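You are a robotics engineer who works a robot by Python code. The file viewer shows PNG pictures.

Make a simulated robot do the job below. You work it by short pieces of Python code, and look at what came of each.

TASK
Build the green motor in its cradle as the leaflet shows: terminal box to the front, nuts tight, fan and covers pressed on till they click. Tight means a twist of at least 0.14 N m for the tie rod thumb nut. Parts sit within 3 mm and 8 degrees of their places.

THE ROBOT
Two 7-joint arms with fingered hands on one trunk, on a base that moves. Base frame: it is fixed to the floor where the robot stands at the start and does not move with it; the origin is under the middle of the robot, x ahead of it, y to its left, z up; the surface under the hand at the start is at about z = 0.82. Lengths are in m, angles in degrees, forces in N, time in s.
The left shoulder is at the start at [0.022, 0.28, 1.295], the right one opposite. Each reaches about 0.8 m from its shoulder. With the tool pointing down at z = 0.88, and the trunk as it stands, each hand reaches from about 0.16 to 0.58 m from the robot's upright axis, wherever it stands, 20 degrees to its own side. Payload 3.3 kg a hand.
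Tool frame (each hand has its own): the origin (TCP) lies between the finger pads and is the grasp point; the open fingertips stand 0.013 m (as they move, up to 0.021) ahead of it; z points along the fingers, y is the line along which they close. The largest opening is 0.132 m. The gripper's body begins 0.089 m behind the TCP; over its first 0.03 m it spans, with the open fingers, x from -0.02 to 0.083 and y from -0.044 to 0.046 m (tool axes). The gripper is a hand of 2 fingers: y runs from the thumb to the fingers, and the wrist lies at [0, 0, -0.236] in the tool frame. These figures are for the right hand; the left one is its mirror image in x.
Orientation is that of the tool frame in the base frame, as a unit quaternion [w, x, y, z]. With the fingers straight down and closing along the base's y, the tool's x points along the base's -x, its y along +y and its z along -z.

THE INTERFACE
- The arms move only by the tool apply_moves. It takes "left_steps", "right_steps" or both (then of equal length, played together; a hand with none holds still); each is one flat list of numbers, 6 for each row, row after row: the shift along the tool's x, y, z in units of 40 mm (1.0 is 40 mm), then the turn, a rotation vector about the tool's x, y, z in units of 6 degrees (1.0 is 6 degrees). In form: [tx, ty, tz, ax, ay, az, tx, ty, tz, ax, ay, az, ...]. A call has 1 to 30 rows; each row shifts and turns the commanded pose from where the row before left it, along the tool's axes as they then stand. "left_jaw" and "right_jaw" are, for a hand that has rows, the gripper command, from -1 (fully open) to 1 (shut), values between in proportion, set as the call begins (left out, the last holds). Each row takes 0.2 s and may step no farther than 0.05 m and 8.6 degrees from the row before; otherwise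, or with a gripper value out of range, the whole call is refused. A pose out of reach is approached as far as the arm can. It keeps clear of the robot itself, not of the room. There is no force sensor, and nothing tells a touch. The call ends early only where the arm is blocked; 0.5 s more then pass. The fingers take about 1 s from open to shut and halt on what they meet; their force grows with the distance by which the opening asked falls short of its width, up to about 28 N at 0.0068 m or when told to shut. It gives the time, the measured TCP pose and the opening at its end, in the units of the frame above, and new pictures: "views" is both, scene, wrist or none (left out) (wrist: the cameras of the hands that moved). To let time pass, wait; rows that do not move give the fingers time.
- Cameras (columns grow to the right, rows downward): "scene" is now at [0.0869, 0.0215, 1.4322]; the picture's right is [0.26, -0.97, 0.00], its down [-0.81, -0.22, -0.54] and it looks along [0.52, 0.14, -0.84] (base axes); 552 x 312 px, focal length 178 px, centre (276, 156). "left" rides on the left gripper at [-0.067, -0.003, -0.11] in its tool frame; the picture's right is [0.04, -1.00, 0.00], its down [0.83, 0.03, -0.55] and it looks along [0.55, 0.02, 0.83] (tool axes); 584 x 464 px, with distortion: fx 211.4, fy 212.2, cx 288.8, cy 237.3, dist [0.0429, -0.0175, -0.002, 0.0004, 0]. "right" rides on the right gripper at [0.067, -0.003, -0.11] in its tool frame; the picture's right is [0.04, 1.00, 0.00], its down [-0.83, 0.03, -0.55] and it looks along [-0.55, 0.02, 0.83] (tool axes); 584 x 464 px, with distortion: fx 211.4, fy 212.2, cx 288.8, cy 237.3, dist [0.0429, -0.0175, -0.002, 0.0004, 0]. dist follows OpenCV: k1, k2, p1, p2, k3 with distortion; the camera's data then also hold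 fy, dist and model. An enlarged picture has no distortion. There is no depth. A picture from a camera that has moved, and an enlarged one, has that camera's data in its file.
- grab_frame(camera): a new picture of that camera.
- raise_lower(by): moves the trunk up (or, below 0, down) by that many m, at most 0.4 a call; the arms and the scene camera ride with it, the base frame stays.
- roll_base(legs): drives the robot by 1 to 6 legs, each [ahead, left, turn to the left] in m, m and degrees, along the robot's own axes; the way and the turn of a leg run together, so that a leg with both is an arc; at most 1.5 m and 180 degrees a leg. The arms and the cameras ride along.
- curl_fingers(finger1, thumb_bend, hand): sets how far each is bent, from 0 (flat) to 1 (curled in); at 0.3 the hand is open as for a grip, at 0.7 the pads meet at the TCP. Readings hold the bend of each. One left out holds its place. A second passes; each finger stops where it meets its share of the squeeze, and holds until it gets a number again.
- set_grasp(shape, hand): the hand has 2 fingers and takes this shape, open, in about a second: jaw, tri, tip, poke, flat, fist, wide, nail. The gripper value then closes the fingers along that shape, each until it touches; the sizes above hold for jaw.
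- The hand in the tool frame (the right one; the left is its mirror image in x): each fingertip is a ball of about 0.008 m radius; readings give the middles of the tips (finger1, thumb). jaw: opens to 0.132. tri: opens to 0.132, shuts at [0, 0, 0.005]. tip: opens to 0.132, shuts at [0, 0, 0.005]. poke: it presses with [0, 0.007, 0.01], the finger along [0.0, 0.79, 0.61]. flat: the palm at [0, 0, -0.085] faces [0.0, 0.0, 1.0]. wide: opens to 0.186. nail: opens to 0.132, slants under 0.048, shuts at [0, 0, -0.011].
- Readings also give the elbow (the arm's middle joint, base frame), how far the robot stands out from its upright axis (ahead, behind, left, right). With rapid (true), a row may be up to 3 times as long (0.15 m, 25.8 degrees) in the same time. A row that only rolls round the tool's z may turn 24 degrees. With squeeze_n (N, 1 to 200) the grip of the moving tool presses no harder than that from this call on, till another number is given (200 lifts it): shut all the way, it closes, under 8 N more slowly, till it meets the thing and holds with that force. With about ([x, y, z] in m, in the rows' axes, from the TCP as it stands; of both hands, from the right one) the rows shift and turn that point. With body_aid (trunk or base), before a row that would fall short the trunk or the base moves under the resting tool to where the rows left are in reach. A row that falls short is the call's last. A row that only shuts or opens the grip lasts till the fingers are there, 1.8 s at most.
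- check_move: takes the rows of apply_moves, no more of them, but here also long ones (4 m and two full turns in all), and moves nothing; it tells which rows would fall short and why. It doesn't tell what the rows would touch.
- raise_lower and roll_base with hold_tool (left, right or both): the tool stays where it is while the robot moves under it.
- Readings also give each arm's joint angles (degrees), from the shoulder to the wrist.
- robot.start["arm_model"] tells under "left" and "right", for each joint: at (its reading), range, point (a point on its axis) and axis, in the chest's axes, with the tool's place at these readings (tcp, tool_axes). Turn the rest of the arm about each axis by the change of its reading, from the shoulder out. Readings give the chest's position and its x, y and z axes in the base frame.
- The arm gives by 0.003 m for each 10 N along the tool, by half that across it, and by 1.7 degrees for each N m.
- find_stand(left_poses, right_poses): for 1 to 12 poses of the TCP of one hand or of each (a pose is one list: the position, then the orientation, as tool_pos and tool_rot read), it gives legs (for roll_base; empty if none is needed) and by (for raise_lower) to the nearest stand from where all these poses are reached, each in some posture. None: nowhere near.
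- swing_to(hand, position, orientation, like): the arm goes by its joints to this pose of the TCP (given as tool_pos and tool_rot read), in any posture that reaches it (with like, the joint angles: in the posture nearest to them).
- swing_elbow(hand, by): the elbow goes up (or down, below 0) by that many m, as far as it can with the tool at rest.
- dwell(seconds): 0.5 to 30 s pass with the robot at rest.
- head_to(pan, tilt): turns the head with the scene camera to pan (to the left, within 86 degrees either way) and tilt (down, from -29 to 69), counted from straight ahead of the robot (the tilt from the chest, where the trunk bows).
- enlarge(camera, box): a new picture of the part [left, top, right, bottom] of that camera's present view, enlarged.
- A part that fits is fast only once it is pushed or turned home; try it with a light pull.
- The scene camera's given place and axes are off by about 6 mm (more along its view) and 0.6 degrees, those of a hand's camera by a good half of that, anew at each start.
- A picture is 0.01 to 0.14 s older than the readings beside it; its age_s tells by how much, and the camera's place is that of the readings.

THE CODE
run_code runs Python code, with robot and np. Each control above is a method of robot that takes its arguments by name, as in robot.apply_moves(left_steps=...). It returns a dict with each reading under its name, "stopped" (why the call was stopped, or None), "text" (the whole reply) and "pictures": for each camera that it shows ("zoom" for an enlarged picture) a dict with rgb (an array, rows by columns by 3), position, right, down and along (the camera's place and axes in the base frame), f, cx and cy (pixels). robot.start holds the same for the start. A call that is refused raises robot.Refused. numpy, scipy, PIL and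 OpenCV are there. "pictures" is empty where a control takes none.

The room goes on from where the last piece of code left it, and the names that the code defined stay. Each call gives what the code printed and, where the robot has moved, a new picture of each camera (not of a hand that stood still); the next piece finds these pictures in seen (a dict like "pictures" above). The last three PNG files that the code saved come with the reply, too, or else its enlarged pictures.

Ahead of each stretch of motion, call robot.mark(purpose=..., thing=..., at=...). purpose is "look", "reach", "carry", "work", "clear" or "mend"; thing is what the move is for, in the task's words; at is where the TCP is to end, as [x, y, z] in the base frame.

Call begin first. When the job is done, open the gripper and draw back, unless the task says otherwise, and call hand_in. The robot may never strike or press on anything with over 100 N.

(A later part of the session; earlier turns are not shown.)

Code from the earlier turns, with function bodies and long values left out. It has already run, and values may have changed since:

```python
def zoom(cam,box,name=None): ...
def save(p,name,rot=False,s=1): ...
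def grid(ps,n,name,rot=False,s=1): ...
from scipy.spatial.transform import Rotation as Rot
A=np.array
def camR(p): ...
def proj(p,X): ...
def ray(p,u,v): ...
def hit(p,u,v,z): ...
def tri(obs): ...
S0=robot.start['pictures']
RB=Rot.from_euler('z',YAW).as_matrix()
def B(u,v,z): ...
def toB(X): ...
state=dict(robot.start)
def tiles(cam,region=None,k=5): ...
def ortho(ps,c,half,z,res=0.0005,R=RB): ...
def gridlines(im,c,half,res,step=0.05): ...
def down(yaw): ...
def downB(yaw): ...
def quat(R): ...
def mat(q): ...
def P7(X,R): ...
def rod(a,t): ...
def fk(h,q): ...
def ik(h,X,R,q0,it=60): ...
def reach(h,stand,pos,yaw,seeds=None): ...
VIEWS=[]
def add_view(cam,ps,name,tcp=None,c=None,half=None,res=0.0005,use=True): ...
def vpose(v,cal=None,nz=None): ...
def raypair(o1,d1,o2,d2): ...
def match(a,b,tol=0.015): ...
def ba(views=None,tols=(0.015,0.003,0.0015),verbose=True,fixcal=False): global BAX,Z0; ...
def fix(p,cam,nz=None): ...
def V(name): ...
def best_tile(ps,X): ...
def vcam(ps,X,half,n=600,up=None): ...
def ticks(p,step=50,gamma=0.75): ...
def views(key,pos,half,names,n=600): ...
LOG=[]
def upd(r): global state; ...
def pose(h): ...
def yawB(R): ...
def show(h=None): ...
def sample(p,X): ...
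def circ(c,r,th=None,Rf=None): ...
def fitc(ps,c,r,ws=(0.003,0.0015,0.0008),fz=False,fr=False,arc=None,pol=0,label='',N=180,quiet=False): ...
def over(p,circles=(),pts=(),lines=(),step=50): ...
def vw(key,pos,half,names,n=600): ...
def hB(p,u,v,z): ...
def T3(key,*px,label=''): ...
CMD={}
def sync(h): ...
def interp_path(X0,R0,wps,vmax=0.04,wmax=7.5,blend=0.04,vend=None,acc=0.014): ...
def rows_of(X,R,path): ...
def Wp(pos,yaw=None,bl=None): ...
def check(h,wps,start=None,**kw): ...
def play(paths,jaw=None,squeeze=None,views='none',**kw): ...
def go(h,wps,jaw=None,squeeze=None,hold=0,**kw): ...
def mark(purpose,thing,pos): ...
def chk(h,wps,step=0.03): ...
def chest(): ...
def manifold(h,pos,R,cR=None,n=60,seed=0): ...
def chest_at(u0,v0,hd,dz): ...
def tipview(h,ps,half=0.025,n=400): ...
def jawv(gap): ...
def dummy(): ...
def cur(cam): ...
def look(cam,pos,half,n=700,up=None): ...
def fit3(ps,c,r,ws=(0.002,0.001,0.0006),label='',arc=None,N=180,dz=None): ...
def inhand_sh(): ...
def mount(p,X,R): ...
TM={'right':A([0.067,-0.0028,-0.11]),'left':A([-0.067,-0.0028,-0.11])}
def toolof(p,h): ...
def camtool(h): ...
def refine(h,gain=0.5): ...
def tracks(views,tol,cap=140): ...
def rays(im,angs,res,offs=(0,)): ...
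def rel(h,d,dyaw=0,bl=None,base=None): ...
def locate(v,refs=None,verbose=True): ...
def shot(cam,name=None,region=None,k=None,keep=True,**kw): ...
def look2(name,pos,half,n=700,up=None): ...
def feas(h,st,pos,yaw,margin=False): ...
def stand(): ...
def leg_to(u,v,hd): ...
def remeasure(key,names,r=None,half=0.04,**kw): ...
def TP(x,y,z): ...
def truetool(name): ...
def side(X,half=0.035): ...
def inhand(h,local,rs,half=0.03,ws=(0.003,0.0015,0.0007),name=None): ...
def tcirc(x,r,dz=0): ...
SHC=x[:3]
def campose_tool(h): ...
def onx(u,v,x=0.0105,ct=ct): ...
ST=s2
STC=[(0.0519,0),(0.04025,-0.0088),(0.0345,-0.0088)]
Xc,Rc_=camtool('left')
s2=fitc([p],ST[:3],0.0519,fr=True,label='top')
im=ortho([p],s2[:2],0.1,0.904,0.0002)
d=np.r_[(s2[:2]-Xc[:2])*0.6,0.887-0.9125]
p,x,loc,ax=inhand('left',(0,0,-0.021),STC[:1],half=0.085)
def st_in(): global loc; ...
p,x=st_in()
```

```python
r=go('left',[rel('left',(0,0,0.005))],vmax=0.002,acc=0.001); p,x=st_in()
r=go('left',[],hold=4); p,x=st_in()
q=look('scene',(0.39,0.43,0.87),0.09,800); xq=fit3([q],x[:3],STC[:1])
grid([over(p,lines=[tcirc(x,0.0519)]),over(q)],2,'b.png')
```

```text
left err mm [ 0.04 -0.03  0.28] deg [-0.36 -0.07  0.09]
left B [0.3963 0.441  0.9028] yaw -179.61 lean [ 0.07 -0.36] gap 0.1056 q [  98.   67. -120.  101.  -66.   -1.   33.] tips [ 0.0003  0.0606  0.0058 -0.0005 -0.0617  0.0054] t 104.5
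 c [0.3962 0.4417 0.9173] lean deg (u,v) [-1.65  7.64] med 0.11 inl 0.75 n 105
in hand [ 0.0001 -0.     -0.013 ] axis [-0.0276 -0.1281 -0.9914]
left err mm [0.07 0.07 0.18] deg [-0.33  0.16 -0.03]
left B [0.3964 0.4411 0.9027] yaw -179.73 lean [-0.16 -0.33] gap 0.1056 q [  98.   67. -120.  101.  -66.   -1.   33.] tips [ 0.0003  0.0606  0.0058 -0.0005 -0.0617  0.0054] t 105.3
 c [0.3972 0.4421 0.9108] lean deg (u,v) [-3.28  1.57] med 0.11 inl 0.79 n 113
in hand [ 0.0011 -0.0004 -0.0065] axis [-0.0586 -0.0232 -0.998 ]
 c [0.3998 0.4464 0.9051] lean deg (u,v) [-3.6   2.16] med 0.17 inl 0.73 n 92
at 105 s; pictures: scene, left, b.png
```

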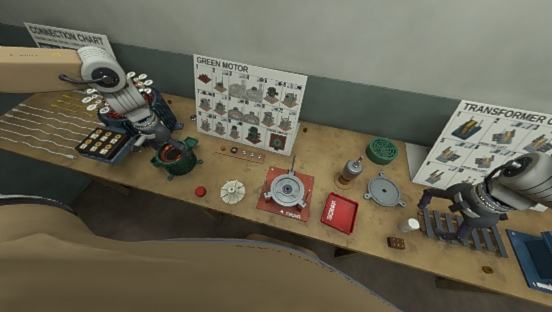

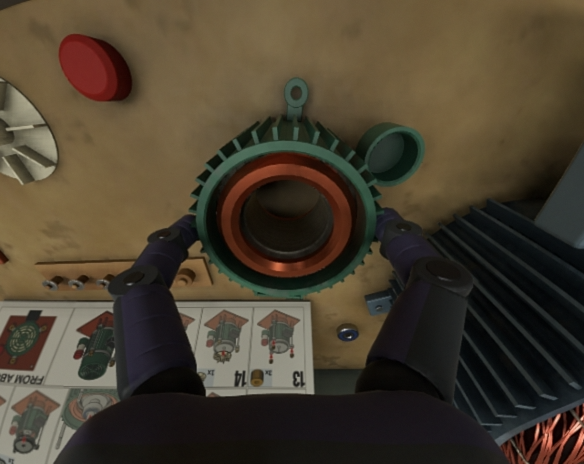

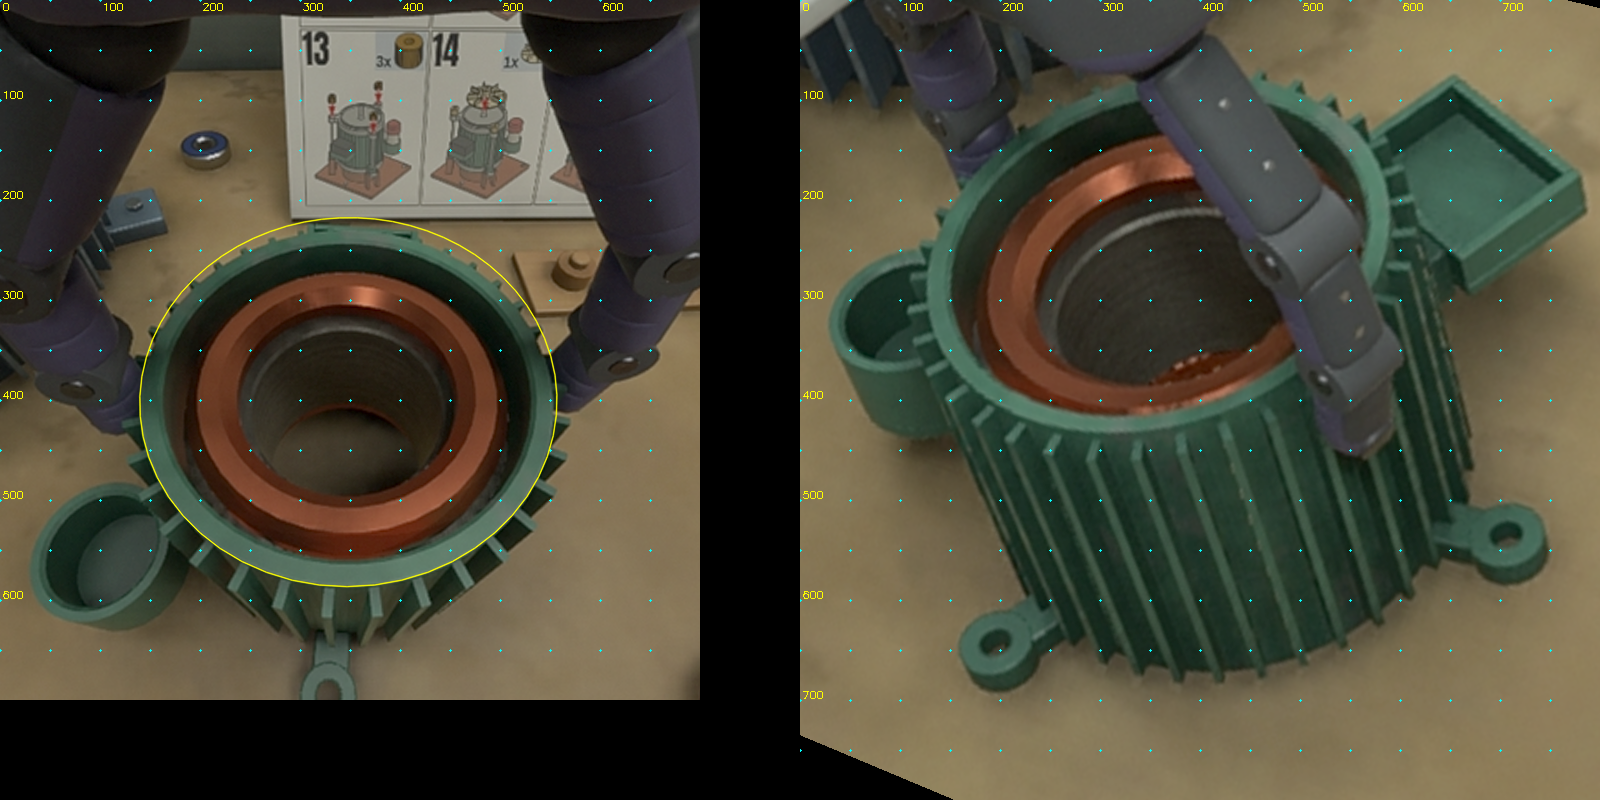

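```python
ns=shot('scene','st2_scene',region=[120,70,420,270],k=6); n=shot('left','st2_left',region=[60,0,520,400],k=3)
q=look2(ns,(0.39,0.43,0.87),0.09,800); p=look2(n,ST[:3],0.09,800)
for g0 in ([0.3965,0.44,0.908],[0.3965,0.4415,0.909]):
    xq=fit3([q],g0,STC[:1],ws=(0.002,0.001,0.0006),label='scene'); xp=fit3([p],g0,STC[:1],ws=(0.002,0.001,0.0006),label='hand'); x=fit3([p,q],g0,STC[:1],ws=(0.002,0.001,0.0006),label='both')
print(truetool(n)[0])
grid([over(p,lines=[tcirc(x,0.0519)]),over(q,lines=[tcirc(x,0.0519),tcirc(x,0.057,-0.09)])],2,'b.png')
for l in LOG[-12:]: print(l['t'],l['left_bend'],l['left_finger_gap'],l['left_tool_pos'],l['chest position'],l['left_joint angles'])
```

```text
locate st2_scene feat 3830 pts 721 nz(B mm) [0.83 0.46 0.78] [-0.06  0.08 -0.01] sd [0.06 0.08 0.06 0.01 0.01 0.  ]
locate st2_left feat 339 pts 11 nz(B mm) [-0.72 -3.56 -2.29] [ 0.32 -0.25  0.32] sd [0.06 0.05 0.07 0.05 0.03 0.03]
scene c [0.3973 0.4399 0.9095] lean deg (u,v) [0.15 0.15] med 0.04 inl 1.00 n 126
hand c [0.397  0.4393 0.9066] lean deg (u,v) [-0.31 -0.34] med 0.02 inl 1.00 n 144
both c [0.3972 0.4401 0.9081] lean deg (u,v) [1.56 0.95] med 0.27 inl 0.55 n 241
scene c [0.3974 0.4399 0.9095] lean deg (u,v) [0.13 0.15] med 0.04 inl 1.00 n 124
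hand c [0.397  0.4393 0.9066] lean deg (u,v) [-0.3  -0.34] med 0.02 inl 0.99 n 149
both c [0.3973 0.4398 0.9095] lean deg (u,v) [0.12 0.16] med 0.07 inl 0.75 n 225
[0.3959 0.4389 0.9024]
89.6 [0.3, 0.29] 0.1319 [0.2712, 0.5254, 0.9357] [0.0775, -0.0015, 1.2933] [108.3, 65.9, -128.3, 103.9, -66.8, 1.7, 35.7]
91.0 [0.3, 0.29] 0.1319 [0.2687, 0.5271, 0.8944] [0.0791, -0.0012, 1.2934] [97.0, 65.1, -123.5, 99.5, -62.3, -1.7, 33.5]
93.2 [0.37, 0.38] 0.1075 [0.2685, 0.5273, 0.8942] [0.0789, -0.001, 1.2934] [97.0, 65.3, -123.5, 99.3, -62.1, -1.4, 33.3]
94.5 [0.38, 0.38] 0.1066 [0.2684, 0.5275, 0.9018] [0.0771, 0.0013, 1.2941] [98.2, 65.9, -122.9, 100.7, -63.8, -1.5, 34.0]
96.0 [0.38, 0.38] 0.106 [0.2692, 0.5262, 0.9133] [0.0769, 0.0008, 1.2942] [99.9, 66.5, -122.2, 101.7, -65.9, -1.0, 34.4]
96.9 [0.32, 0.32] 0.1263 [0.2692, 0.5263, 0.9116] [0.0762, -0.0004, 1.2956] [99.6, 66.2, -122.1, 101.3, -65.8, -1.0, 34.1]
98.4 [0.3, 0.3] 0.1317 [0.2691, 0.5284, 0.8868] [0.076, -0.0007, 1.2899] [95.1, 65.3, -121.6, 98.7, -62.5, -2.1, 32.2]
100.8 [0.38, 0.38] 0.1065 [0.2683, 0.528, 0.8862] [0.078, 0.0006, 1.2906] [95.0, 65.5, -121.6, 98.4, -62.2, -1.7, 31.9]
102.1 [0.38, 0.39] 0.1066 [0.2679, 0.5286, 0.8872] [0.0788, 0.0009, 1.2908] [95.2, 65.7, -121.4, 98.9, -62.7, -1.8, 32.2]
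103.3 [0.38, 0.39] 0.1063 [0.2689, 0.5271, 0.8915] [0.0794, 0.0028, 1.2911] [95.7, 65.9, -121.2, 99.5, -63.4, -1.9, 32.3]
104.5 [0.38, 0.39] 0.1056 [0.2696, 0.5281, 0.9028] [0.078, 0.0013, 1.2911] [97.7, 66.7, -120.3, 100.8, -65.8, -1.4, 33.0]
105.3 [0.38, 0.39] 0.1056 [0.2696, 0.5282, 0.9027] [0.0782, 0.0012, 1.2911] [97.7, 66.6, -120.3, 100.6, -65.9, -1.3, 32.9]
at 105 s; pictures: b.png
```

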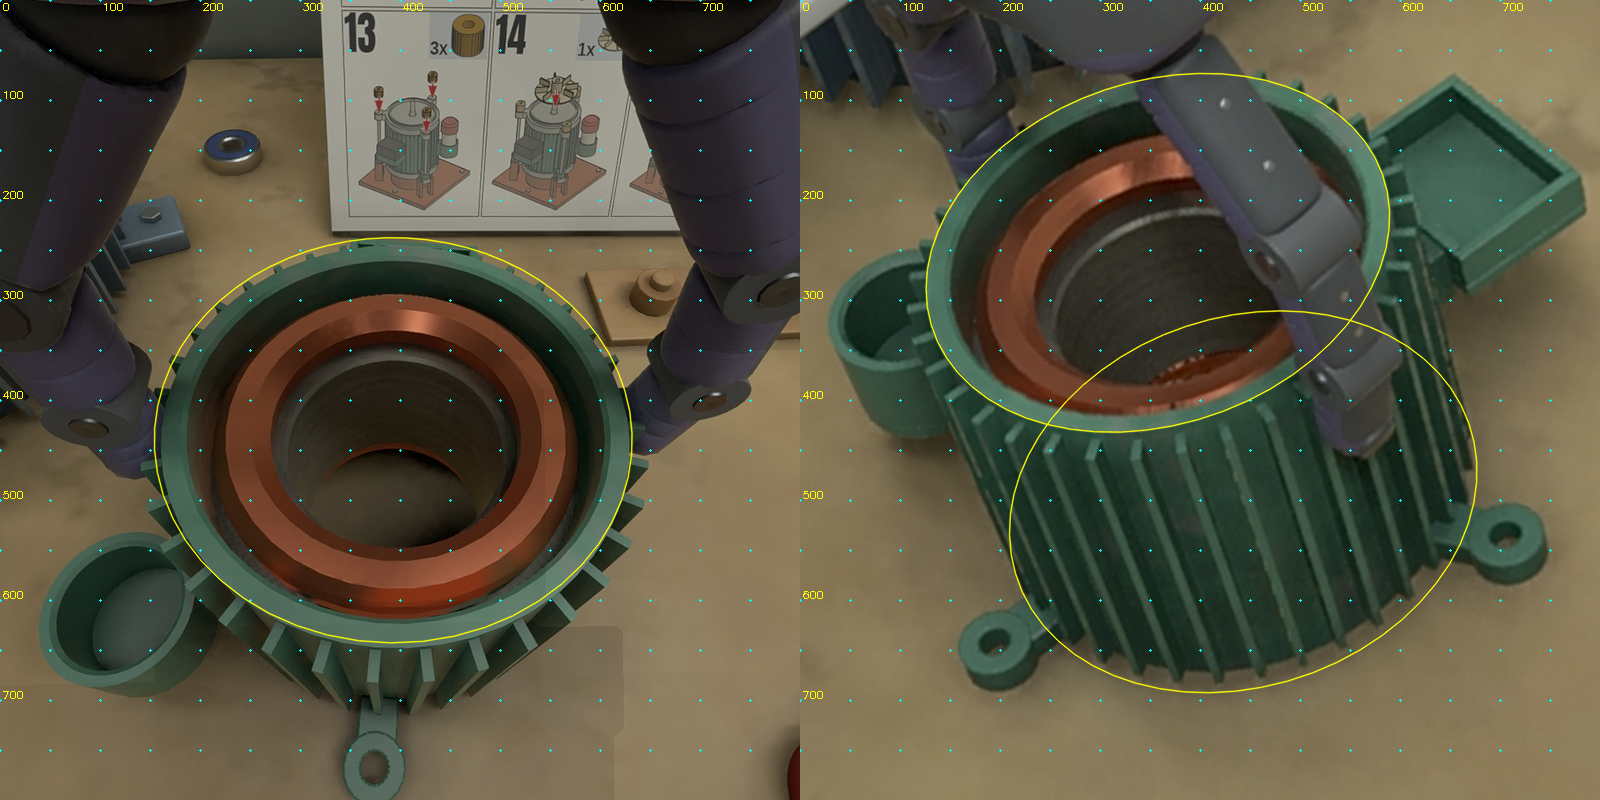

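```python
VIEWS[:]=[w for w in VIEWS if w['name'] not in ('st2_left','st1_left')]
for l in LOG[-16:]:
    M=A(l['chest axes']); print(l['t'],l['left_finger_gap'],np.round(toB(l['left_tool_pos']),4),'chest z axis (B)',toB(M[2])[:2],l['trunk travel left (down, up)'],l['right_tool_pos'])
dummy()
```

```text
77.6 0.0265 [0.394  0.3499 0.838 ] chest z axis (B) [0.0108 0.0002] [-0.575, 0.186] [0.4671, -0.2577, 0.951]
82.5 0.0255 [0.3886 0.0194 0.8839] chest z axis (B) [ 0.0109 -0.0017] [-0.575, 0.186] [0.4677, -0.259, 0.95]
83.7 0.0255 [0.3889 0.0191 0.8691] chest z axis (B) [ 0.0109 -0.0017] [-0.575, 0.186] [0.4677, -0.259, 0.95]
85.0 0.0416 [0.3888 0.019  0.8694] chest z axis (B) [ 0.0109 -0.0017] [-0.575, 0.186] [0.4677, -0.259, 0.95]
89.6 0.1319 [0.3972 0.438  0.9357] chest z axis (B) [0.0105 0.0005] [-0.575, 0.186] [0.4676, -0.2576, 0.9507]
91.0 0.1319 [0.3952 0.4403 0.8944] chest z axis (B) [0.0104 0.0005] [-0.575, 0.186] [0.4676, -0.2575, 0.9507]
93.2 0.1075 [0.3951 0.4405 0.8942] chest z axis (B) [0.0102 0.0007] [-0.575, 0.186] [0.4675, -0.2573, 0.9508]
94.5 0.1066 [0.395  0.4407 0.9018] chest z axis (B) [0.0116 0.0023] [-0.575, 0.186] [0.4674, -0.2573, 0.9507]
96.0 0.106 [0.3955 0.4393 0.9133] chest z axis (B) [0.0113 0.002 ] [-0.575, 0.186] [0.4672, -0.2576, 0.9505]
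96.9 0.1263 [0.3955 0.4394 0.9116] chest z axis (B) [0.0104 0.0005] [-0.575, 0.186] [0.4683, -0.2582, 0.9503]
98.4 0.1317 [0.3959 0.4414 0.8868] chest z axis (B) [0.0108 0.0005] [-0.575, 0.186] [0.4678, -0.2582, 0.9499]
100.8 0.1065 [0.395  0.4413 0.8862] chest z axis (B) [0.0109 0.0009] [-0.575, 0.186] [0.4677, -0.2577, 0.9497]
102.1 0.1066 [0.3948 0.4419 0.8872] chest z axis (B) [0.0118 0.0019] [-0.575, 0.186] [0.4663, -0.2572, 0.95]
103.3 0.1063 [0.3954 0.4402 0.8915] chest z axis (B) [0.0122 0.0024] [-0.575, 0.186] [0.4663, -0.2572, 0.95]
104.5 0.1056 [0.3963 0.441  0.9028] chest z axis (B) [0.0118 0.0019] [-0.575, 0.186] [0.4661, -0.2577, 0.9498]
105.3 0.1056 [0.3964 0.4411 0.9027] chest z axis (B) [0.012  0.0018] [-0.575, 0.186] [0.4662, -0.2574, 0.9498]
at 105 s; pictures: z.png
```

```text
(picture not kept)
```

```python
for k in ('b0_scene','st1_scene','st2_scene'):
    qq=vcam(V(k),B(0.39,0.43,0.87),0.09,800); fit3([qq],[0.3965,0.439,0.908],STC[:1],ws=(0.002,0.001,0.0006),label=k)
def fingermask(v):
    """drop features that lie on the hand itself (image region of the fingers and palm)"""
    d=v['d']; x=d[:,0]/d[:,2]; y=d[:,1]/d[:,2]; return (y>0.68)|((y>-0.16)&(np.abs(np.abs(x)-0.55)<0.36))
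_match=match
def match(a,b,tol=0.015):
    ij=_match(a,b,tol)
    if len(ij)==0: return ij
    ok=np.ones(len(ij),bool)
    if a['cam']==b['cam']!='scene': ok&=np.linalg.norm(a['d'][ij[:,0]]-b['d'][ij[:,1]],axis=1)>0.012
    for c_,r_ in EXCL: ok&=np.linalg.norm(toB(a['X'][ij[:,0]])[:,:2]-c_,axis=1)>r_
    return ij[ok]
EXCL=[(A([0.42,0.44]),0.13)]
n=shot('left','st2_left',region=[0,0,584,400],k=3); p=look2(n,ST[:3],0.09,800)
xp=fit3([p],[0.3965,0.439,0.908],STC[:1],ws=(0.002,0.001,0.0006),label='hand'); x=fit3([p,q],xp[:3],STC[:1],ws=(0.002,0.001,0.0006),label='both'); print(truetool(n)[0])
EXCL=[]; VIEWS[:]=[w for w in VIEWS if w['name'] not in ('st2_left',)]
grid([over(vcam(V(k),B(0.35,0.41,0.825),0.035,600)) for k in ('b0_scene','st1_scene','st2_scene')],3,'a.png')
```

```text
b0_scene c [0.3961 0.4377 0.9088] lean deg (u,v) [-0.13  0.04] med 0.03 inl 1.00 n 135
st1_scene c [0.3962 0.4385 0.909 ] lean deg (u,v) [-0.01  0.1 ] med 0.04 inl 0.96 n 134
st2_scene c [0.3973 0.4399 0.9095] lean deg (u,v) [0.15 0.15] med 0.04 inl 1.00 n 126
locate st2_left feat 142 pts 23 nz(B mm) [ 0.46 -1.12 -0.58] [-0.07 -0.02  0.05] sd [0.21 0.27 0.2  0.05 0.06 0.03]
hand c [0.3976 0.4408 0.9079] lean deg (u,v) [0.04 0.01] med 0.02 inl 0.99 n 144
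both c [0.3977 0.4409 0.9082] lean deg (u,v) [0.42 0.12] med 0.08 inl 0.93 n 267
[0.3965 0.4405 0.9037]
at 105 s; pictures: a.png
```

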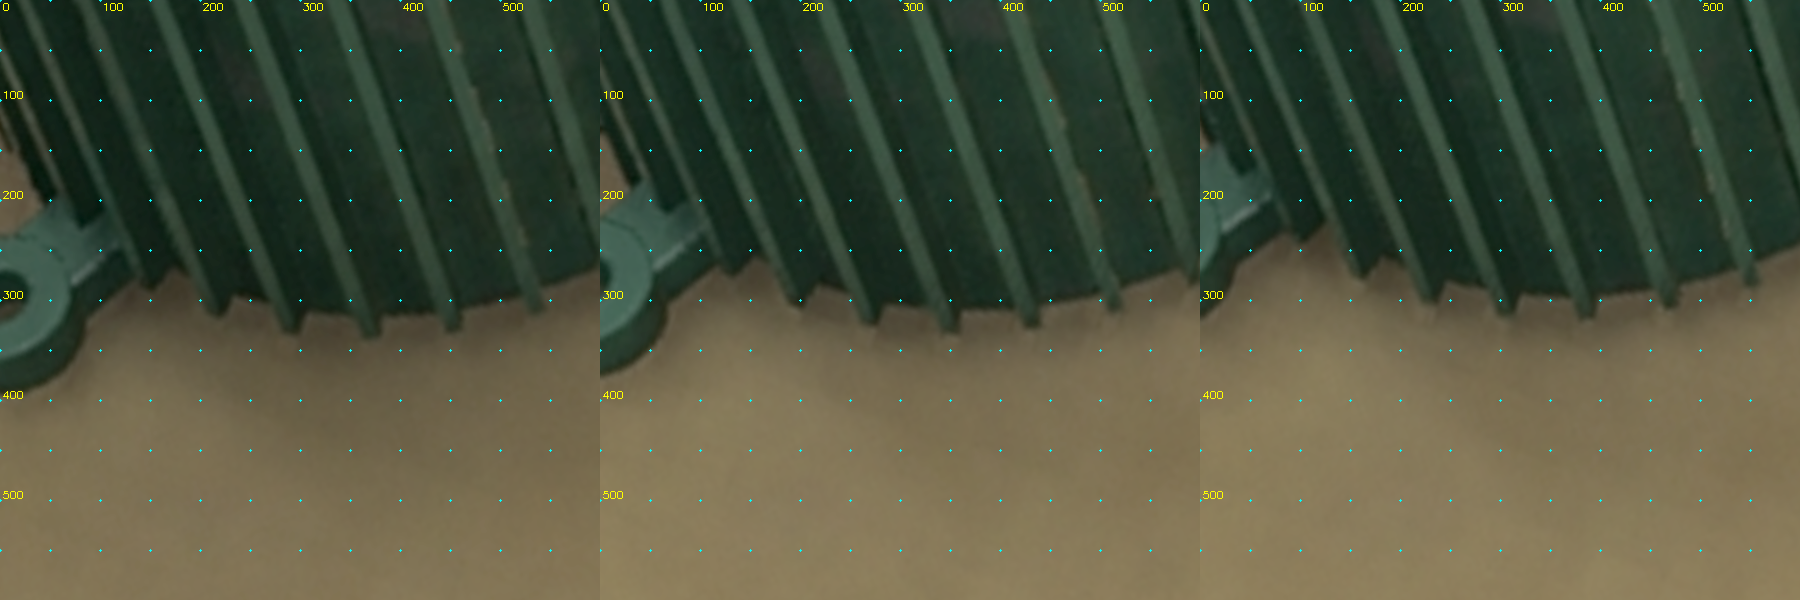

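```python
def stator_yaw(p,c,guess):
    """angle of the lug nearest to guess, from the hand camera"""
    best=None
    for a in np.arange(guess-14,guess+14,1.5):
        X=np.r_[c[:2]+0.07*A([np.cos(np.radians(a)),np.sin(np.radians(a))]),c[2]-0.082]
        ci,ok=sample(p,circ(X,0.0028)); co,_=sample(p,circ(X,0.0064))
        s=((co[:,1]-co[:,0]).mean()-(ci[:,1]-ci[:,0]).mean())
        if ok.all() and (best is None or s>best[0]): best=(s,X)
    l=fitc([p],best[1],0.0085,fz=True,fr=True,ws=(0.0015,0.0007),quiet=True); d=l[:2]-c[:2]
    print('lug',l[:3],'r %.4f ang %.2f'%(np.hypot(*d),np.degrees(np.arctan2(d[1],d[0]))%360)); return np.degrees(np.arctan2(d[1],d[0]))%360,l
p=vcam([fix(q_,'left') for q_ in tiles('left',[180,50,420,310],3)],B(0.385,0.44,0.88),0.1,900)
xp=fit3([p],[0.397,0.441,0.908],STC[:1],ws=(0.002,0.001,0.0006)); a,l=stator_yaw(p,xp[:3],173)
mark('mend','stator housing',(xp[0],xp[1],0.875))
r=upd(robot.set_grasp(shape='wide',hand='left')); show('left')
dummy()
```

```text
c [0.3971 0.442  0.9085] lean deg (u,v) [ 0.05 -0.09] med 0.02 inl 0.99 n 148
lug [0.3275 0.4508 0.8265] r 0.0702 ang 172.83
left B [0.3965 0.4385 0.9011] yaw -179.73 lean [ 0.1  -0.13] gap 0.1851 q [  97.   66. -120.  100.  -66.   -2.   33.] tips [-0.0005  0.0995 -0.0104  0.0003 -0.0992 -0.0128] t 106.2
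at 106 s; pictures: scene, left, z.png
```

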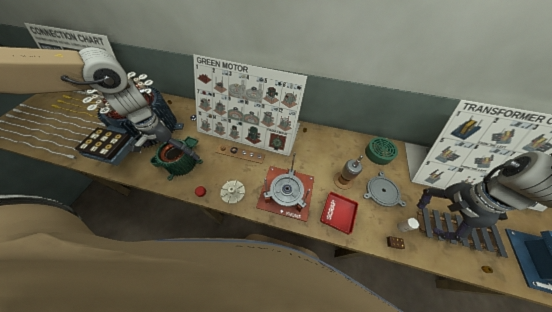

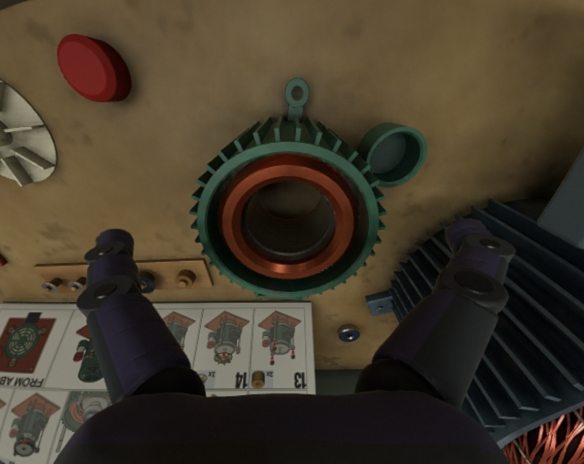

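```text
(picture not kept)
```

```python
Xc,Rc_=camtool('left'); print(Xc,yawB(Rc_))
d=np.r_[xp[:2]-Xc[:2],0]*0.7
r=go('left',[rel('left',d+[0,0,-0.004],3.8)],jaw=1-0.124/0.093,hold=3)
dummy()
```

```text
[0.3951 0.4407 0.9023] -179.78846088425848
left err mm [-0.51 -0.02  0.38] deg [-0.09  0.24 -0.24]
left B [0.3972 0.4419 0.8989] yaw -176.14 lean [-0.24 -0.09] gap 0.1258 q [  96.   66. -120.   99.  -65.   -1.   36.] tips [-0.0001  0.0681  0.0057  0.0004 -0.0718  0.0047] t 107.7
at 108 s; pictures: scene, left, z.png
```

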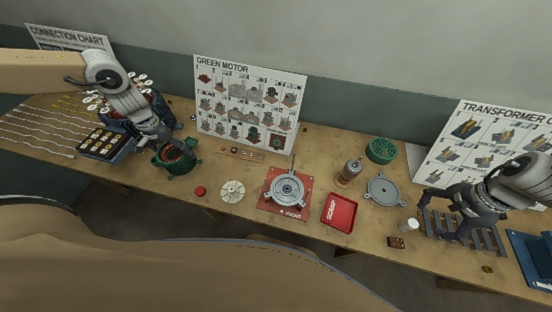

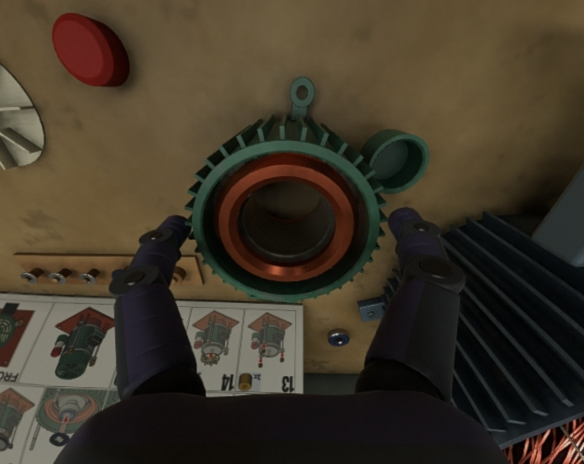

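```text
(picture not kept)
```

```python
def tilt(): return toB(A(state['chest axes'])[2])[:2]
r=go('left',[rel('left',(0,-0.0005,-0.014))],vmax=0.006,acc=0.004); print(tilt())
r=go('left',[],jaw=1,squeeze=200,hold=3); print(tilt())
loc=A([0.001,0.0005,-0.0235]); p,x=st_in()
r=go('left',[rel('left',(0,0,0.007))],vmax=0.0015,acc=0.001); print(tilt()); p,x=st_in()
r=go('left',[],jaw=1,hold=3); print(tilt()); p,x=st_in()
save(over(p,lines=[tcirc(x,0.0519)]),'b.png')
```

```text
left err mm [-0.42  0.04 -0.22] deg [-0.09  0.24 -0.24]
left B [0.3973 0.4415 0.8843] yaw -176.14 lean [-0.24 -0.09] gap 0.1242 q [  94.   65. -120.   98.  -63.   -2.   35.] tips [-0.0001  0.0703  0.0055  0.0001 -0.0706  0.0054] t 109.0
[0.0108 0.0005]
left err mm [-1.09  0.63 -0.42] deg [-0.56  0.17 -0.24]
left B [0.3966 0.4421 0.8841] yaw -176.14 lean [-0.17 -0.56] gap 0.106 q [  94.   65. -120.   97.  -62.   -2.   35.] tips [-0.0001  0.0614  0.0054  0.0002 -0.061   0.004 ] t 110.6
[0.0109 0.001 ]
 c [0.3971 0.4416 0.9074] lean deg (u,v) [ 0.16 -0.02] med 0.03 inl 0.99 n 141
in hand [-0.0001  0.0009 -0.0242] axis [-0.0013  0.0086 -1.    ]
left err mm [-1.97  0.45 -5.52] deg [-0.57  0.05  0.34]
left B [0.3957 0.4419 0.886 ] yaw -175.56 lean [-0.05 -0.57] gap 0.1058 q [  94.   66. -120.   98.  -63.   -2.   36.] tips [-0.0001  0.0614  0.0054  0.0002 -0.061   0.004 ] t 112.0
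[0.0122 0.0022]
 c [0.3958 0.4413 0.908 ] lean deg (u,v) [0.13 0.03] med 0.03 inl 0.98 n 148
in hand [ 0.      0.001  -0.0232] axis [-0.0001  0.0089 -1.    ]
left err mm [-1.87  0.43 -5.32] deg [-0.58 -0.06  0.34]
left B [0.3958 0.4419 0.8862] yaw -175.56 lean [ 0.06 -0.58] gap 0.1058 q [  94.   66. -120.   98.  -63.   -2.   36.] tips [-0.0001  0.0614  0.0054  0.0002 -0.061   0.004 ] t 112.7
[0.012  0.0023]
 c [0.3957 0.4413 0.908 ] lean deg (u,v) [0.13 0.  ] med 0.04 inl 0.97 n 145
in hand [-0.     0.001 -0.023] axis [ 0.0015  0.0087 -1.    ]
at 113 s; pictures: scene, left, b.png
```

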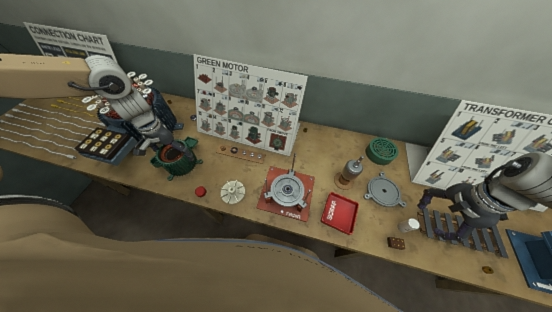

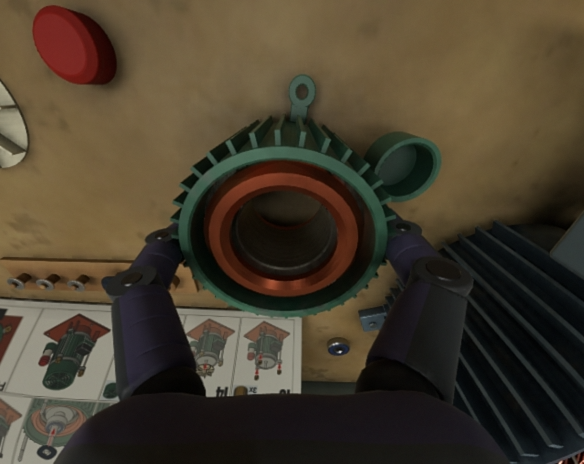

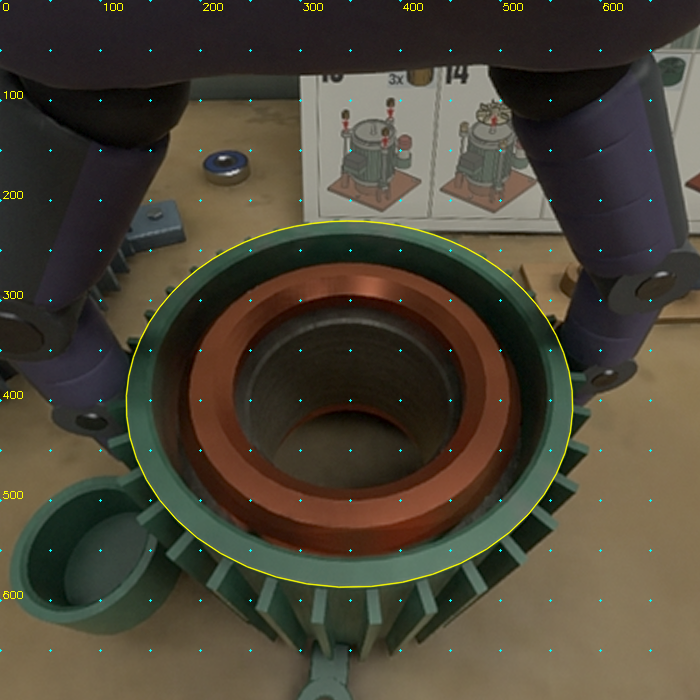

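```python
def st_in(g=None):
    global loc
    X,R=camtool('left'); p=look('left',X+toB(R@A([0,0,-0.015])),0.085); best=None
    for dz in np.arange(-0.027,0,0.001):
        c=X+toB(R@A([loc[0],loc[1],dz])); ci,_=sample(p,circ(c,0.0512)); co,_=sample(p,circ(c,0.0527)); s=np.abs(ci-co).sum(1).clip(0,60).mean()
        if best is None or s>best[0]: best=(s,c)
    x=fit3([p],best[1],STC[:1],ws=(0.0015,0.0007)); loc=R.T@RB@(x[:3]-X); print('in hand',loc); return p,x
r=go('left',[rel('left',(0,0,0.004))],vmax=0.001,acc=0.001,hold=2); print(tilt()); p,x=st_in()
save(over(p,lines=[tcirc(x,0.0519)]),'b.png')
```

```text
left err mm [ 0.02  0.54 -8.62] deg [-0.35 -0.08  0.34]
left B [0.3977 0.442  0.8869] yaw -175.56 lean [ 0.08 -0.35] gap 0.1057 q [  94.   66. -120.   99.  -64.   -2.   36.] tips [-0.0004  0.0609  0.0056  0.0002 -0.061   0.004 ] t 114.0
[0.0121 0.0025]
 c [0.3968 0.4404 0.9084] lean deg (u,v) [ 0.47 -0.87] med 0.03 inl 0.98 n 141
in hand [ 0.0001  0.0011 -0.0218]
at 114 s; pictures: scene, b.png
```

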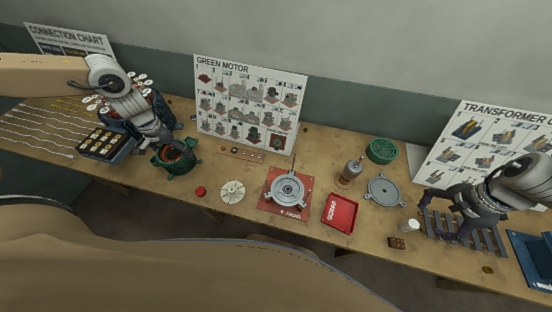

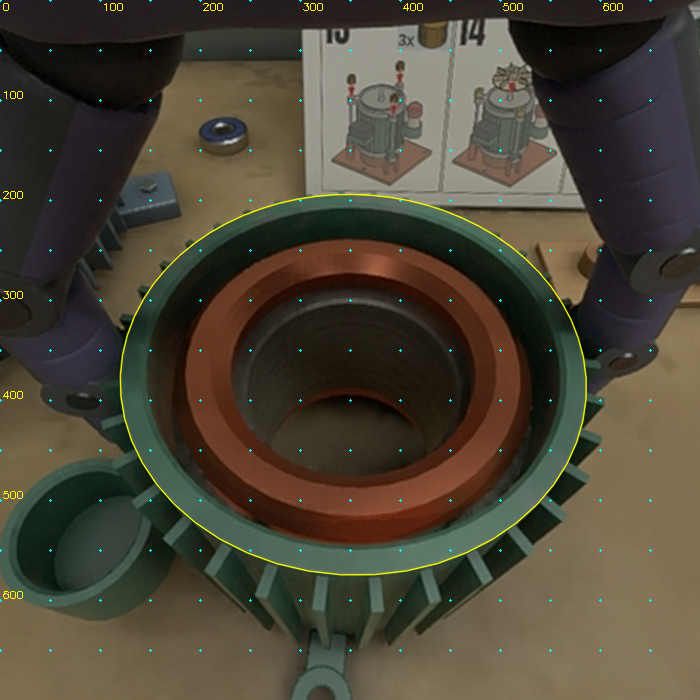

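```python
r=go('left',[rel('left',(0,0,0.003))],vmax=0.001,acc=0.001,hold=1); print(tilt()); p,x=st_in()
save(over(p,lines=[tcirc(x,0.0519)]),'b.png')
```

```text
left err mm [-1.47  1.15 -8.42] deg [-0.23  0.02  0.45]
left B [0.3962 0.4426 0.8901] yaw -175.45 lean [-0.02 -0.23] gap 0.1056 q [  95.   66. -120.   99.  -64.   -2.   36.] tips [-0.0004  0.0609  0.0056  0.0002 -0.061   0.004 ] t 114.9
[0.0122 0.0026]
 c [0.3967 0.4412 0.9099] lean deg (u,v) [ 0.66 -1.6 ] med 0.03 inl 0.95 n 139
in hand [ 0.0002  0.0011 -0.02  ]
at 115 s; pictures: scene, b.png
```

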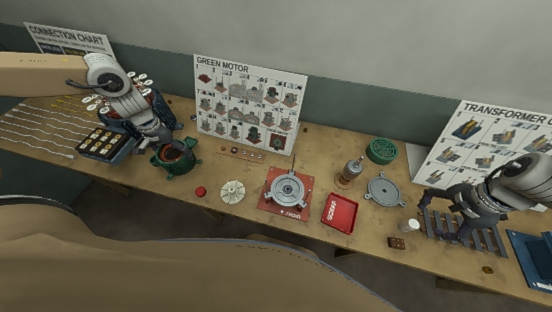

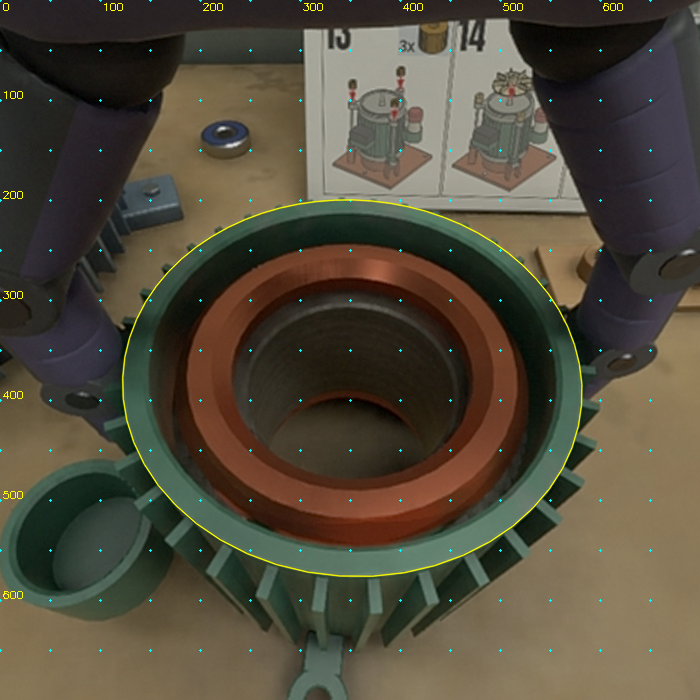

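```python
r=go('left',[rel('left',(0,0,-0.0068))],vmax=0.003,acc=0.002); print(tilt()); p,x=st_in()
def dual(c,hd,tl=20,off=0.0205):
    """TCP poses of both hands for ball centres at c (bench frame), pinch axis along heading hd"""
    out={}; Rz=Rot.from_euler('z',hd,degrees=True).as_matrix()
    for h,s in (('left',1),('right',-1)):
        R=RB@Rz@Rot.from_euler('x',-s*tl,degrees=True).as_matrix()@down(90)
        out[h]=(B(*c)+RB@Rz@A([0,s*off,0])-R@A([0,0,0.005]),R)
    return out
def feasP(h,st,X,R):
    c,Rc=chest_at(*st); best=None
    for s in ([120,-10,-120,70,-50,40,100],[90,20,-110,100,-50,0,0],[100,30,-110,110,-50,0,-60]):
        q,e=ik(h,Rc.T@(X-c),Rc.T@R,s,it=40)
        if best is None or e<best[1]-2e-4: best=(q,e)
    return best
for st,c,hd in [((0.085,0.261,30,0),(0.397,0.441),30),((0.03,0.02,0,0),(0.389,0.02),0)]:
    for z in (0.883,1.07):
        D=dual((*c,z),hd)
        for h in D: q,e=feasP(h,st,*D[h]); print(st,z,h,np.round(q),round(e,4),toB(D[h][1][:,2]),toB(D[h][1]@TM[h]))
pa=[w for w in VIEWS if w['name']=='start_left'][0]; 
im0=fix(S0['left'],'left'); im1=fix(cur('scene'),'scene'); im2=fix(S0['scene'],'scene')
save(ticks(im0),'a.png',s=1.5)
c=(0.1,0.7); h=(0.5,0.5)
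grid([gridlines(ortho([im0],c,h,z,0.0015),c,h,0.0015,0.1) for z in (0.0,0.75)],2,'b.png')
```

```text
left err mm [-1.62  1.39  3.38] deg [-0.24 -0.09  0.45]
left B [0.3961 0.4428 0.8951] yaw -175.45 lean [ 0.09 -0.24] gap 0.1058 q [  95.   66. -119.   99.  -65.   -2.   36.] tips [-0.0004  0.0609  0.0056  0.0002 -0.061   0.004 ] t 115.8
[0.0115 0.0018]
 c [0.3975 0.4396 0.9079] lean deg (u,v) [0.08 0.01] med 0.05 inl 0.92 n 144
in hand [-0.0001  0.0004 -0.0126]
(0.085, 0.261, 30, 0) 0.883 left [ 103.   -4. -145.   94.  -14.    6.    9.] 0.0001 [ 0.171  -0.2962 -0.9397] [-0.0479  0.0885  0.0805]
(0.085, 0.261, 30, 0) 0.883 right [ 104.   -4. -145.   94.  -14.    6.    9.] 0.0001 [-0.171   0.2962 -0.9397] [ 0.0527 -0.0857  0.0805]
(0.085, 0.261, 30, 0) 1.07 left [ 131.    5. -132.  106.  -22.   24.   18.] 0.0 [ 0.171  -0.2962 -0.9397] [-0.0479  0.0885  0.0805]
(0.085, 0.261, 30, 0) 1.07 right [ 131.    5. -132.  106.  -23.   24.   18.] 0.0 [-0.171   0.2962 -0.9397] [ 0.0527 -0.0857  0.0805]
(0.03, 0.02, 0, 0) 0.883 left [ 104.   -4. -145.   94.  -14.    6.    9.] 0.0001 [-0.     -0.342  -0.9397] [0.0028 0.1006 0.0805]
(0.03, 0.02, 0, 0) 0.883 right [ 104.   -4. -145.   94.  -14.    6.    9.] 0.0001 [ 0.      0.342  -0.9397] [ 0.0028 -0.1006  0.0805]
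(0.03, 0.02, 0, 0) 1.07 left [ 131.    5. -131.  107.  -23.   23.   18.] 0.0 [-0.     -0.342  -0.9397] [0.0028 0.1006 0.0805]
(0.03, 0.02, 0, 0) 1.07 right [ 131.    5. -131.  107.  -23.   24.   18.] 0.0 [ 0.      0.342  -0.9397] [ 0.0028 -0.1006  0.0805]
at 116 s; pictures: scene, left, a.png, b.png
```

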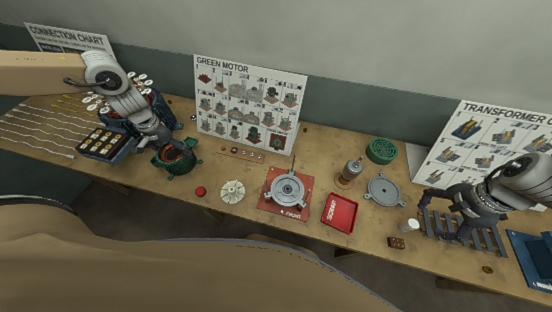

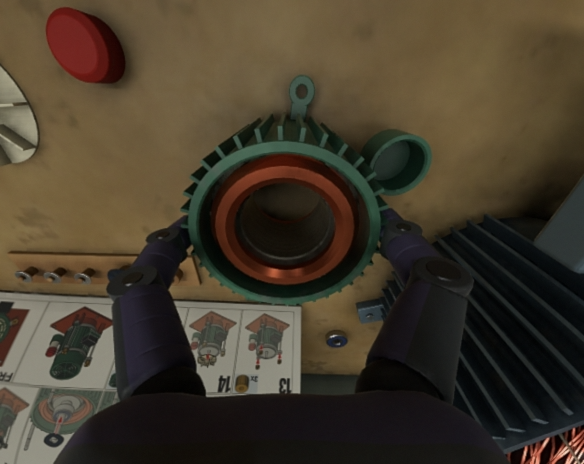

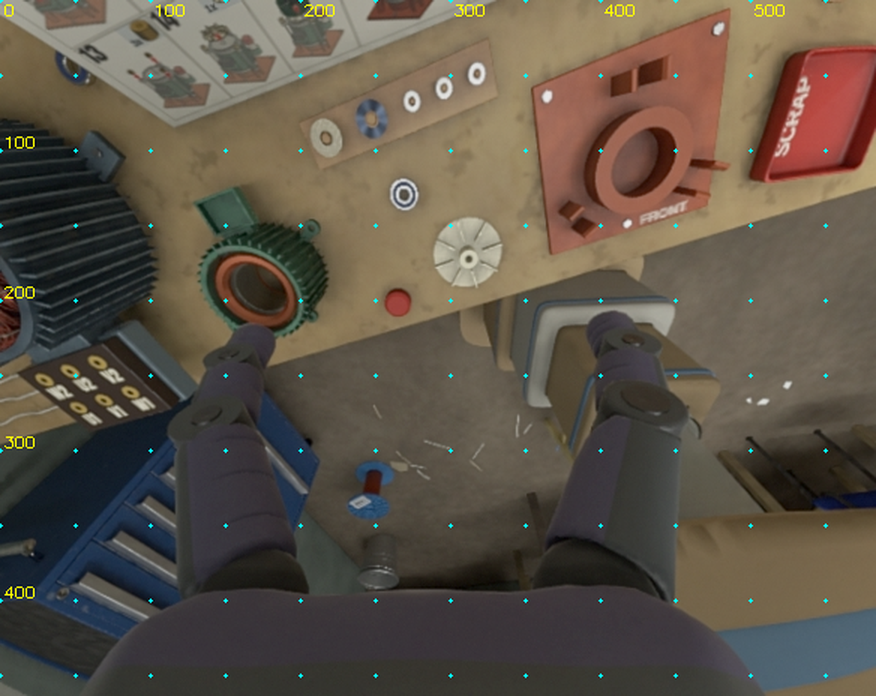

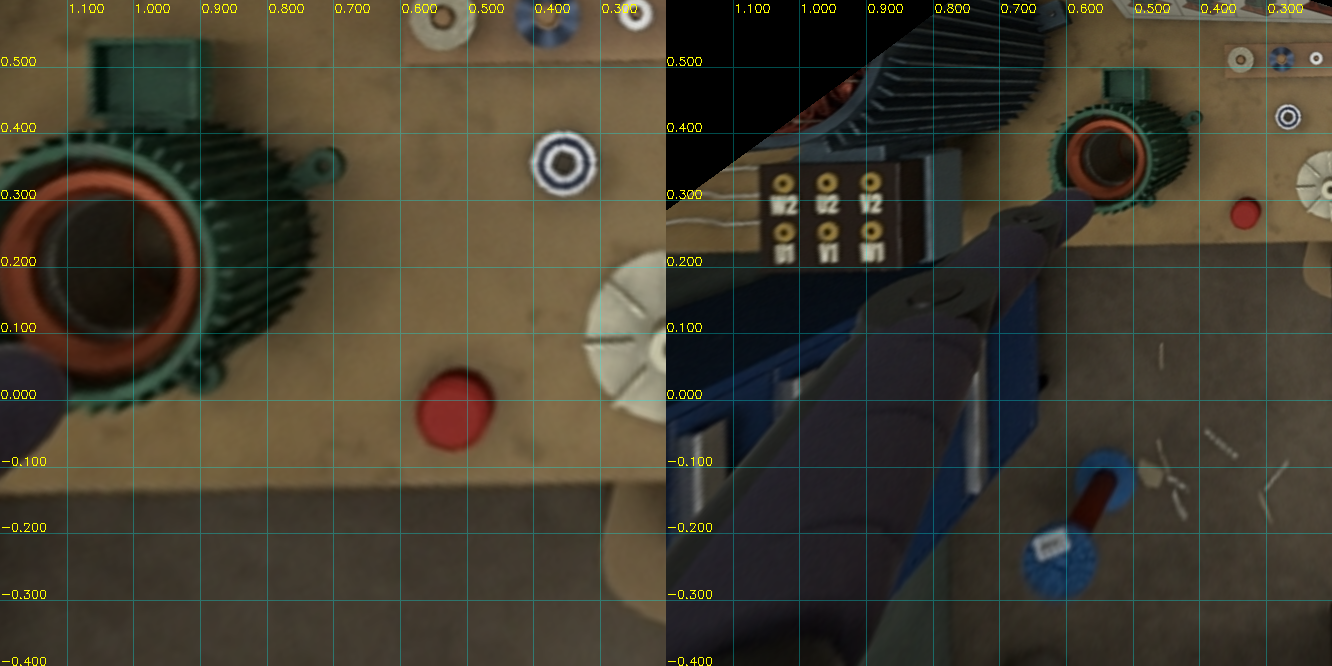

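```python
pw=vcam([fix(q_,'left') for q_ in tiles('left',[180,50,420,310],3)],B(0.385,0.44,0.88),0.1,900)
a,l=stator_yaw(pw,x[:3],173)
mark('work','stator housing',(x[0],x[1],0.893))
r=go('left',[rel('left',(0,0,0),-(a-30)/2),rel('left',(0,0,0),-(a-30))],wmax=8.3,acc=0.01); print(tilt())
p,x=st_in()
pw=vcam([fix(q_,'left') for q_ in tiles('left',[180,50,420,310],3)],B(x[0]+0.01,x[1],0.88),0.1,900); a,l=stator_yaw(pw,x[:3],30)
save(over(pw,[l]),'a.png')
```

```text
lug [0.3277 0.4477 0.8259] r 0.0703 ang 173.41
left err mm [ 0.13 -0.21  5.58] deg [0.34 0.08 1.03]
left B [0.3978 0.4412 0.8973] yaw 41.72 lean [-0.08  0.33] gap 0.1055 q [  96.   65. -121.   99.  -64.   -2. -106.] tips [-0.0004  0.0609  0.0056  0.0002 -0.061   0.004 ] t 120.3
[0.0108 0.001 ]
 c [0.3978 0.4409 0.9091] lean deg (u,v) [-0.15 -0.02] med 0.03 inl 1.00 n 134
in hand [ 0.0001  0.0004 -0.0114]
lug [0.4567 0.4779 0.8271] r 0.0696 ang 32.12
at 120 s; pictures: scene, left, a.png
```

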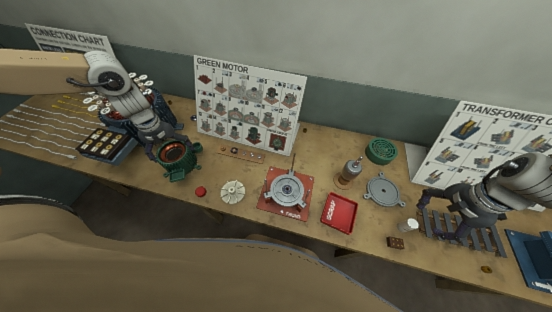

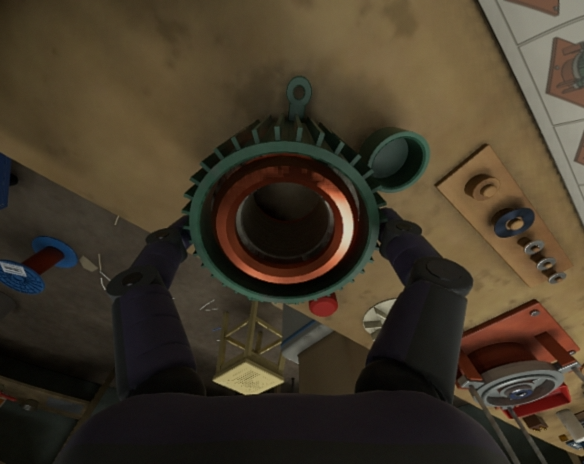

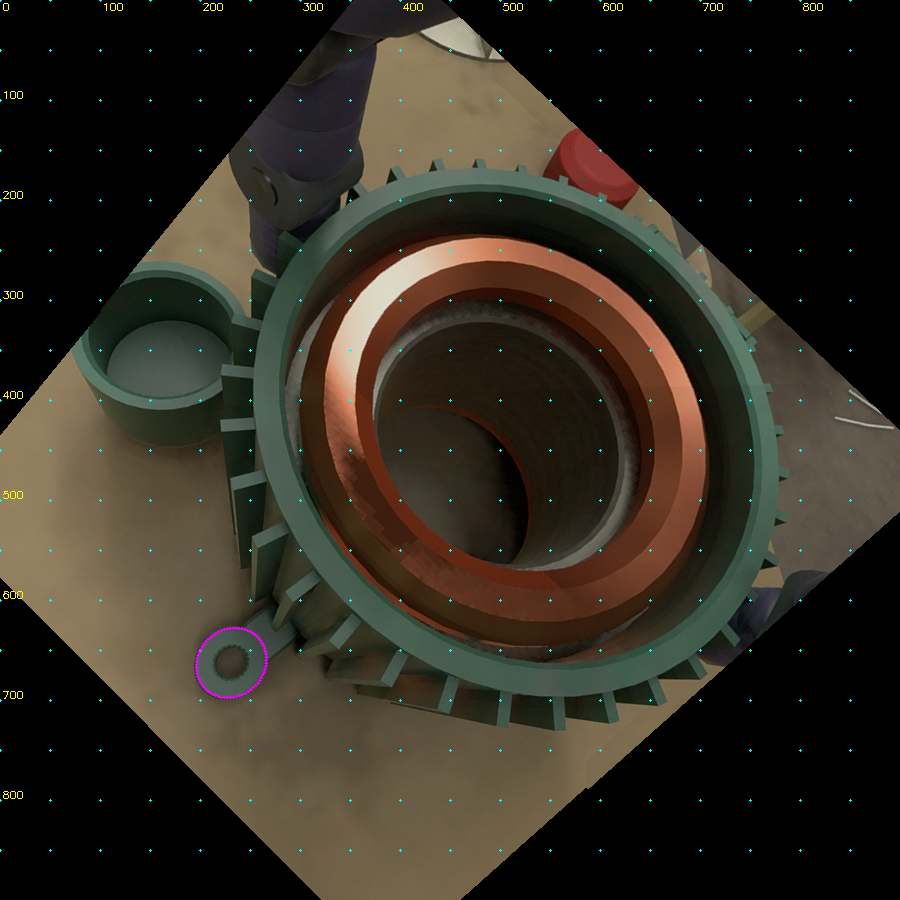

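```python
STP=A([0.3975,0.4408,0.908]); HD=32.1
mark('clear','stator housing',(STP[0],STP[1],0.94))
r=go('left',[],jaw=1-0.13/0.093,hold=1)
D=dual((STP[0],STP[1],0.935),HD)
Xl=toB(CMD['left'][0])
pl_=interp_path(*CMD['left'],[Wp((Xl[0],Xl[1],0.935),None,0.012),(D['left'][0]+[0,0,0.004],downB(85)),D['left']],wmax=8)
Dr=dual((0.428,-0.14,1.04),0.7)['right']
pr_=interp_path(*CMD['right'],[Wp((0.39,-0.33,1.03),110),Dr],vmax=0.025)
print(len(pl_),len(pr_))
def checkboth(paths):
    n=max(len(p) for p in paths.values()); args={}
    for h,p in paths.items():
        p=(list(p)+[p[-1]]*n)[:n]
        if n>30: p=[p[int(round(i))] for i in np.linspace(0,n-1,30)]
        args[h+'_steps']=[float(a) for a in rows_of(*CMD[h],p).ravel()]
    r=robot.check_move(**args); t='; '.join(l[:260] for l in r['text'].split('\n') if 'fingertips' not in l); print(t); return 'short' not in t
if checkboth({'left':pl_,'right':pr_}):
    mark('reach','stator housing',toB(D['left'][0]))
    r=play({'left':pl_,'right':pr_},jaw={'right':jawv(0.126)})
dummy()
```

```text
left err mm [-0.8   0.97 -0.42] deg [-0.25  0.06 -0.05]
left B [0.3969 0.4424 0.8913] yaw 40.64 lean [-0.06 -0.25] gap 0.1305 q [  95.   65. -122.   98.  -63.   -2. -108.] tips [ 0.0005  0.0729  0.0052 -0.0001 -0.0739  0.0047] t 121.6
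14 12
every row is in reach
left err mm [-1.46  0.14 -0.3 ] deg [-0.17  0.09  0.21]
left B [0.3842 0.4598 0.9394] yaw 122.31 lean [ 10.39 -16.73] gap 0.1306 q [  94.   87. -110.   99.  -60.   12.  -45.] tips [ 0.0005  0.0729  0.0052 -0.0001 -0.0739  0.0047] t 125.5
right err mm [ 0.83 -0.08  2.4 ] deg [0.06 0.03 0.08]
right B [ 0.4291 -0.1623  1.0471] yaw 90.78 lean [-0.3  19.65] gap 0.126 q [ 109.   36. -106.  115.  -58.   15.   -8.] tips [-0.0001  0.0711  0.0055  0.0007 -0.0718  0.0043] t 125.5
at 125 s; pictures: scene, right, left, z.png
```

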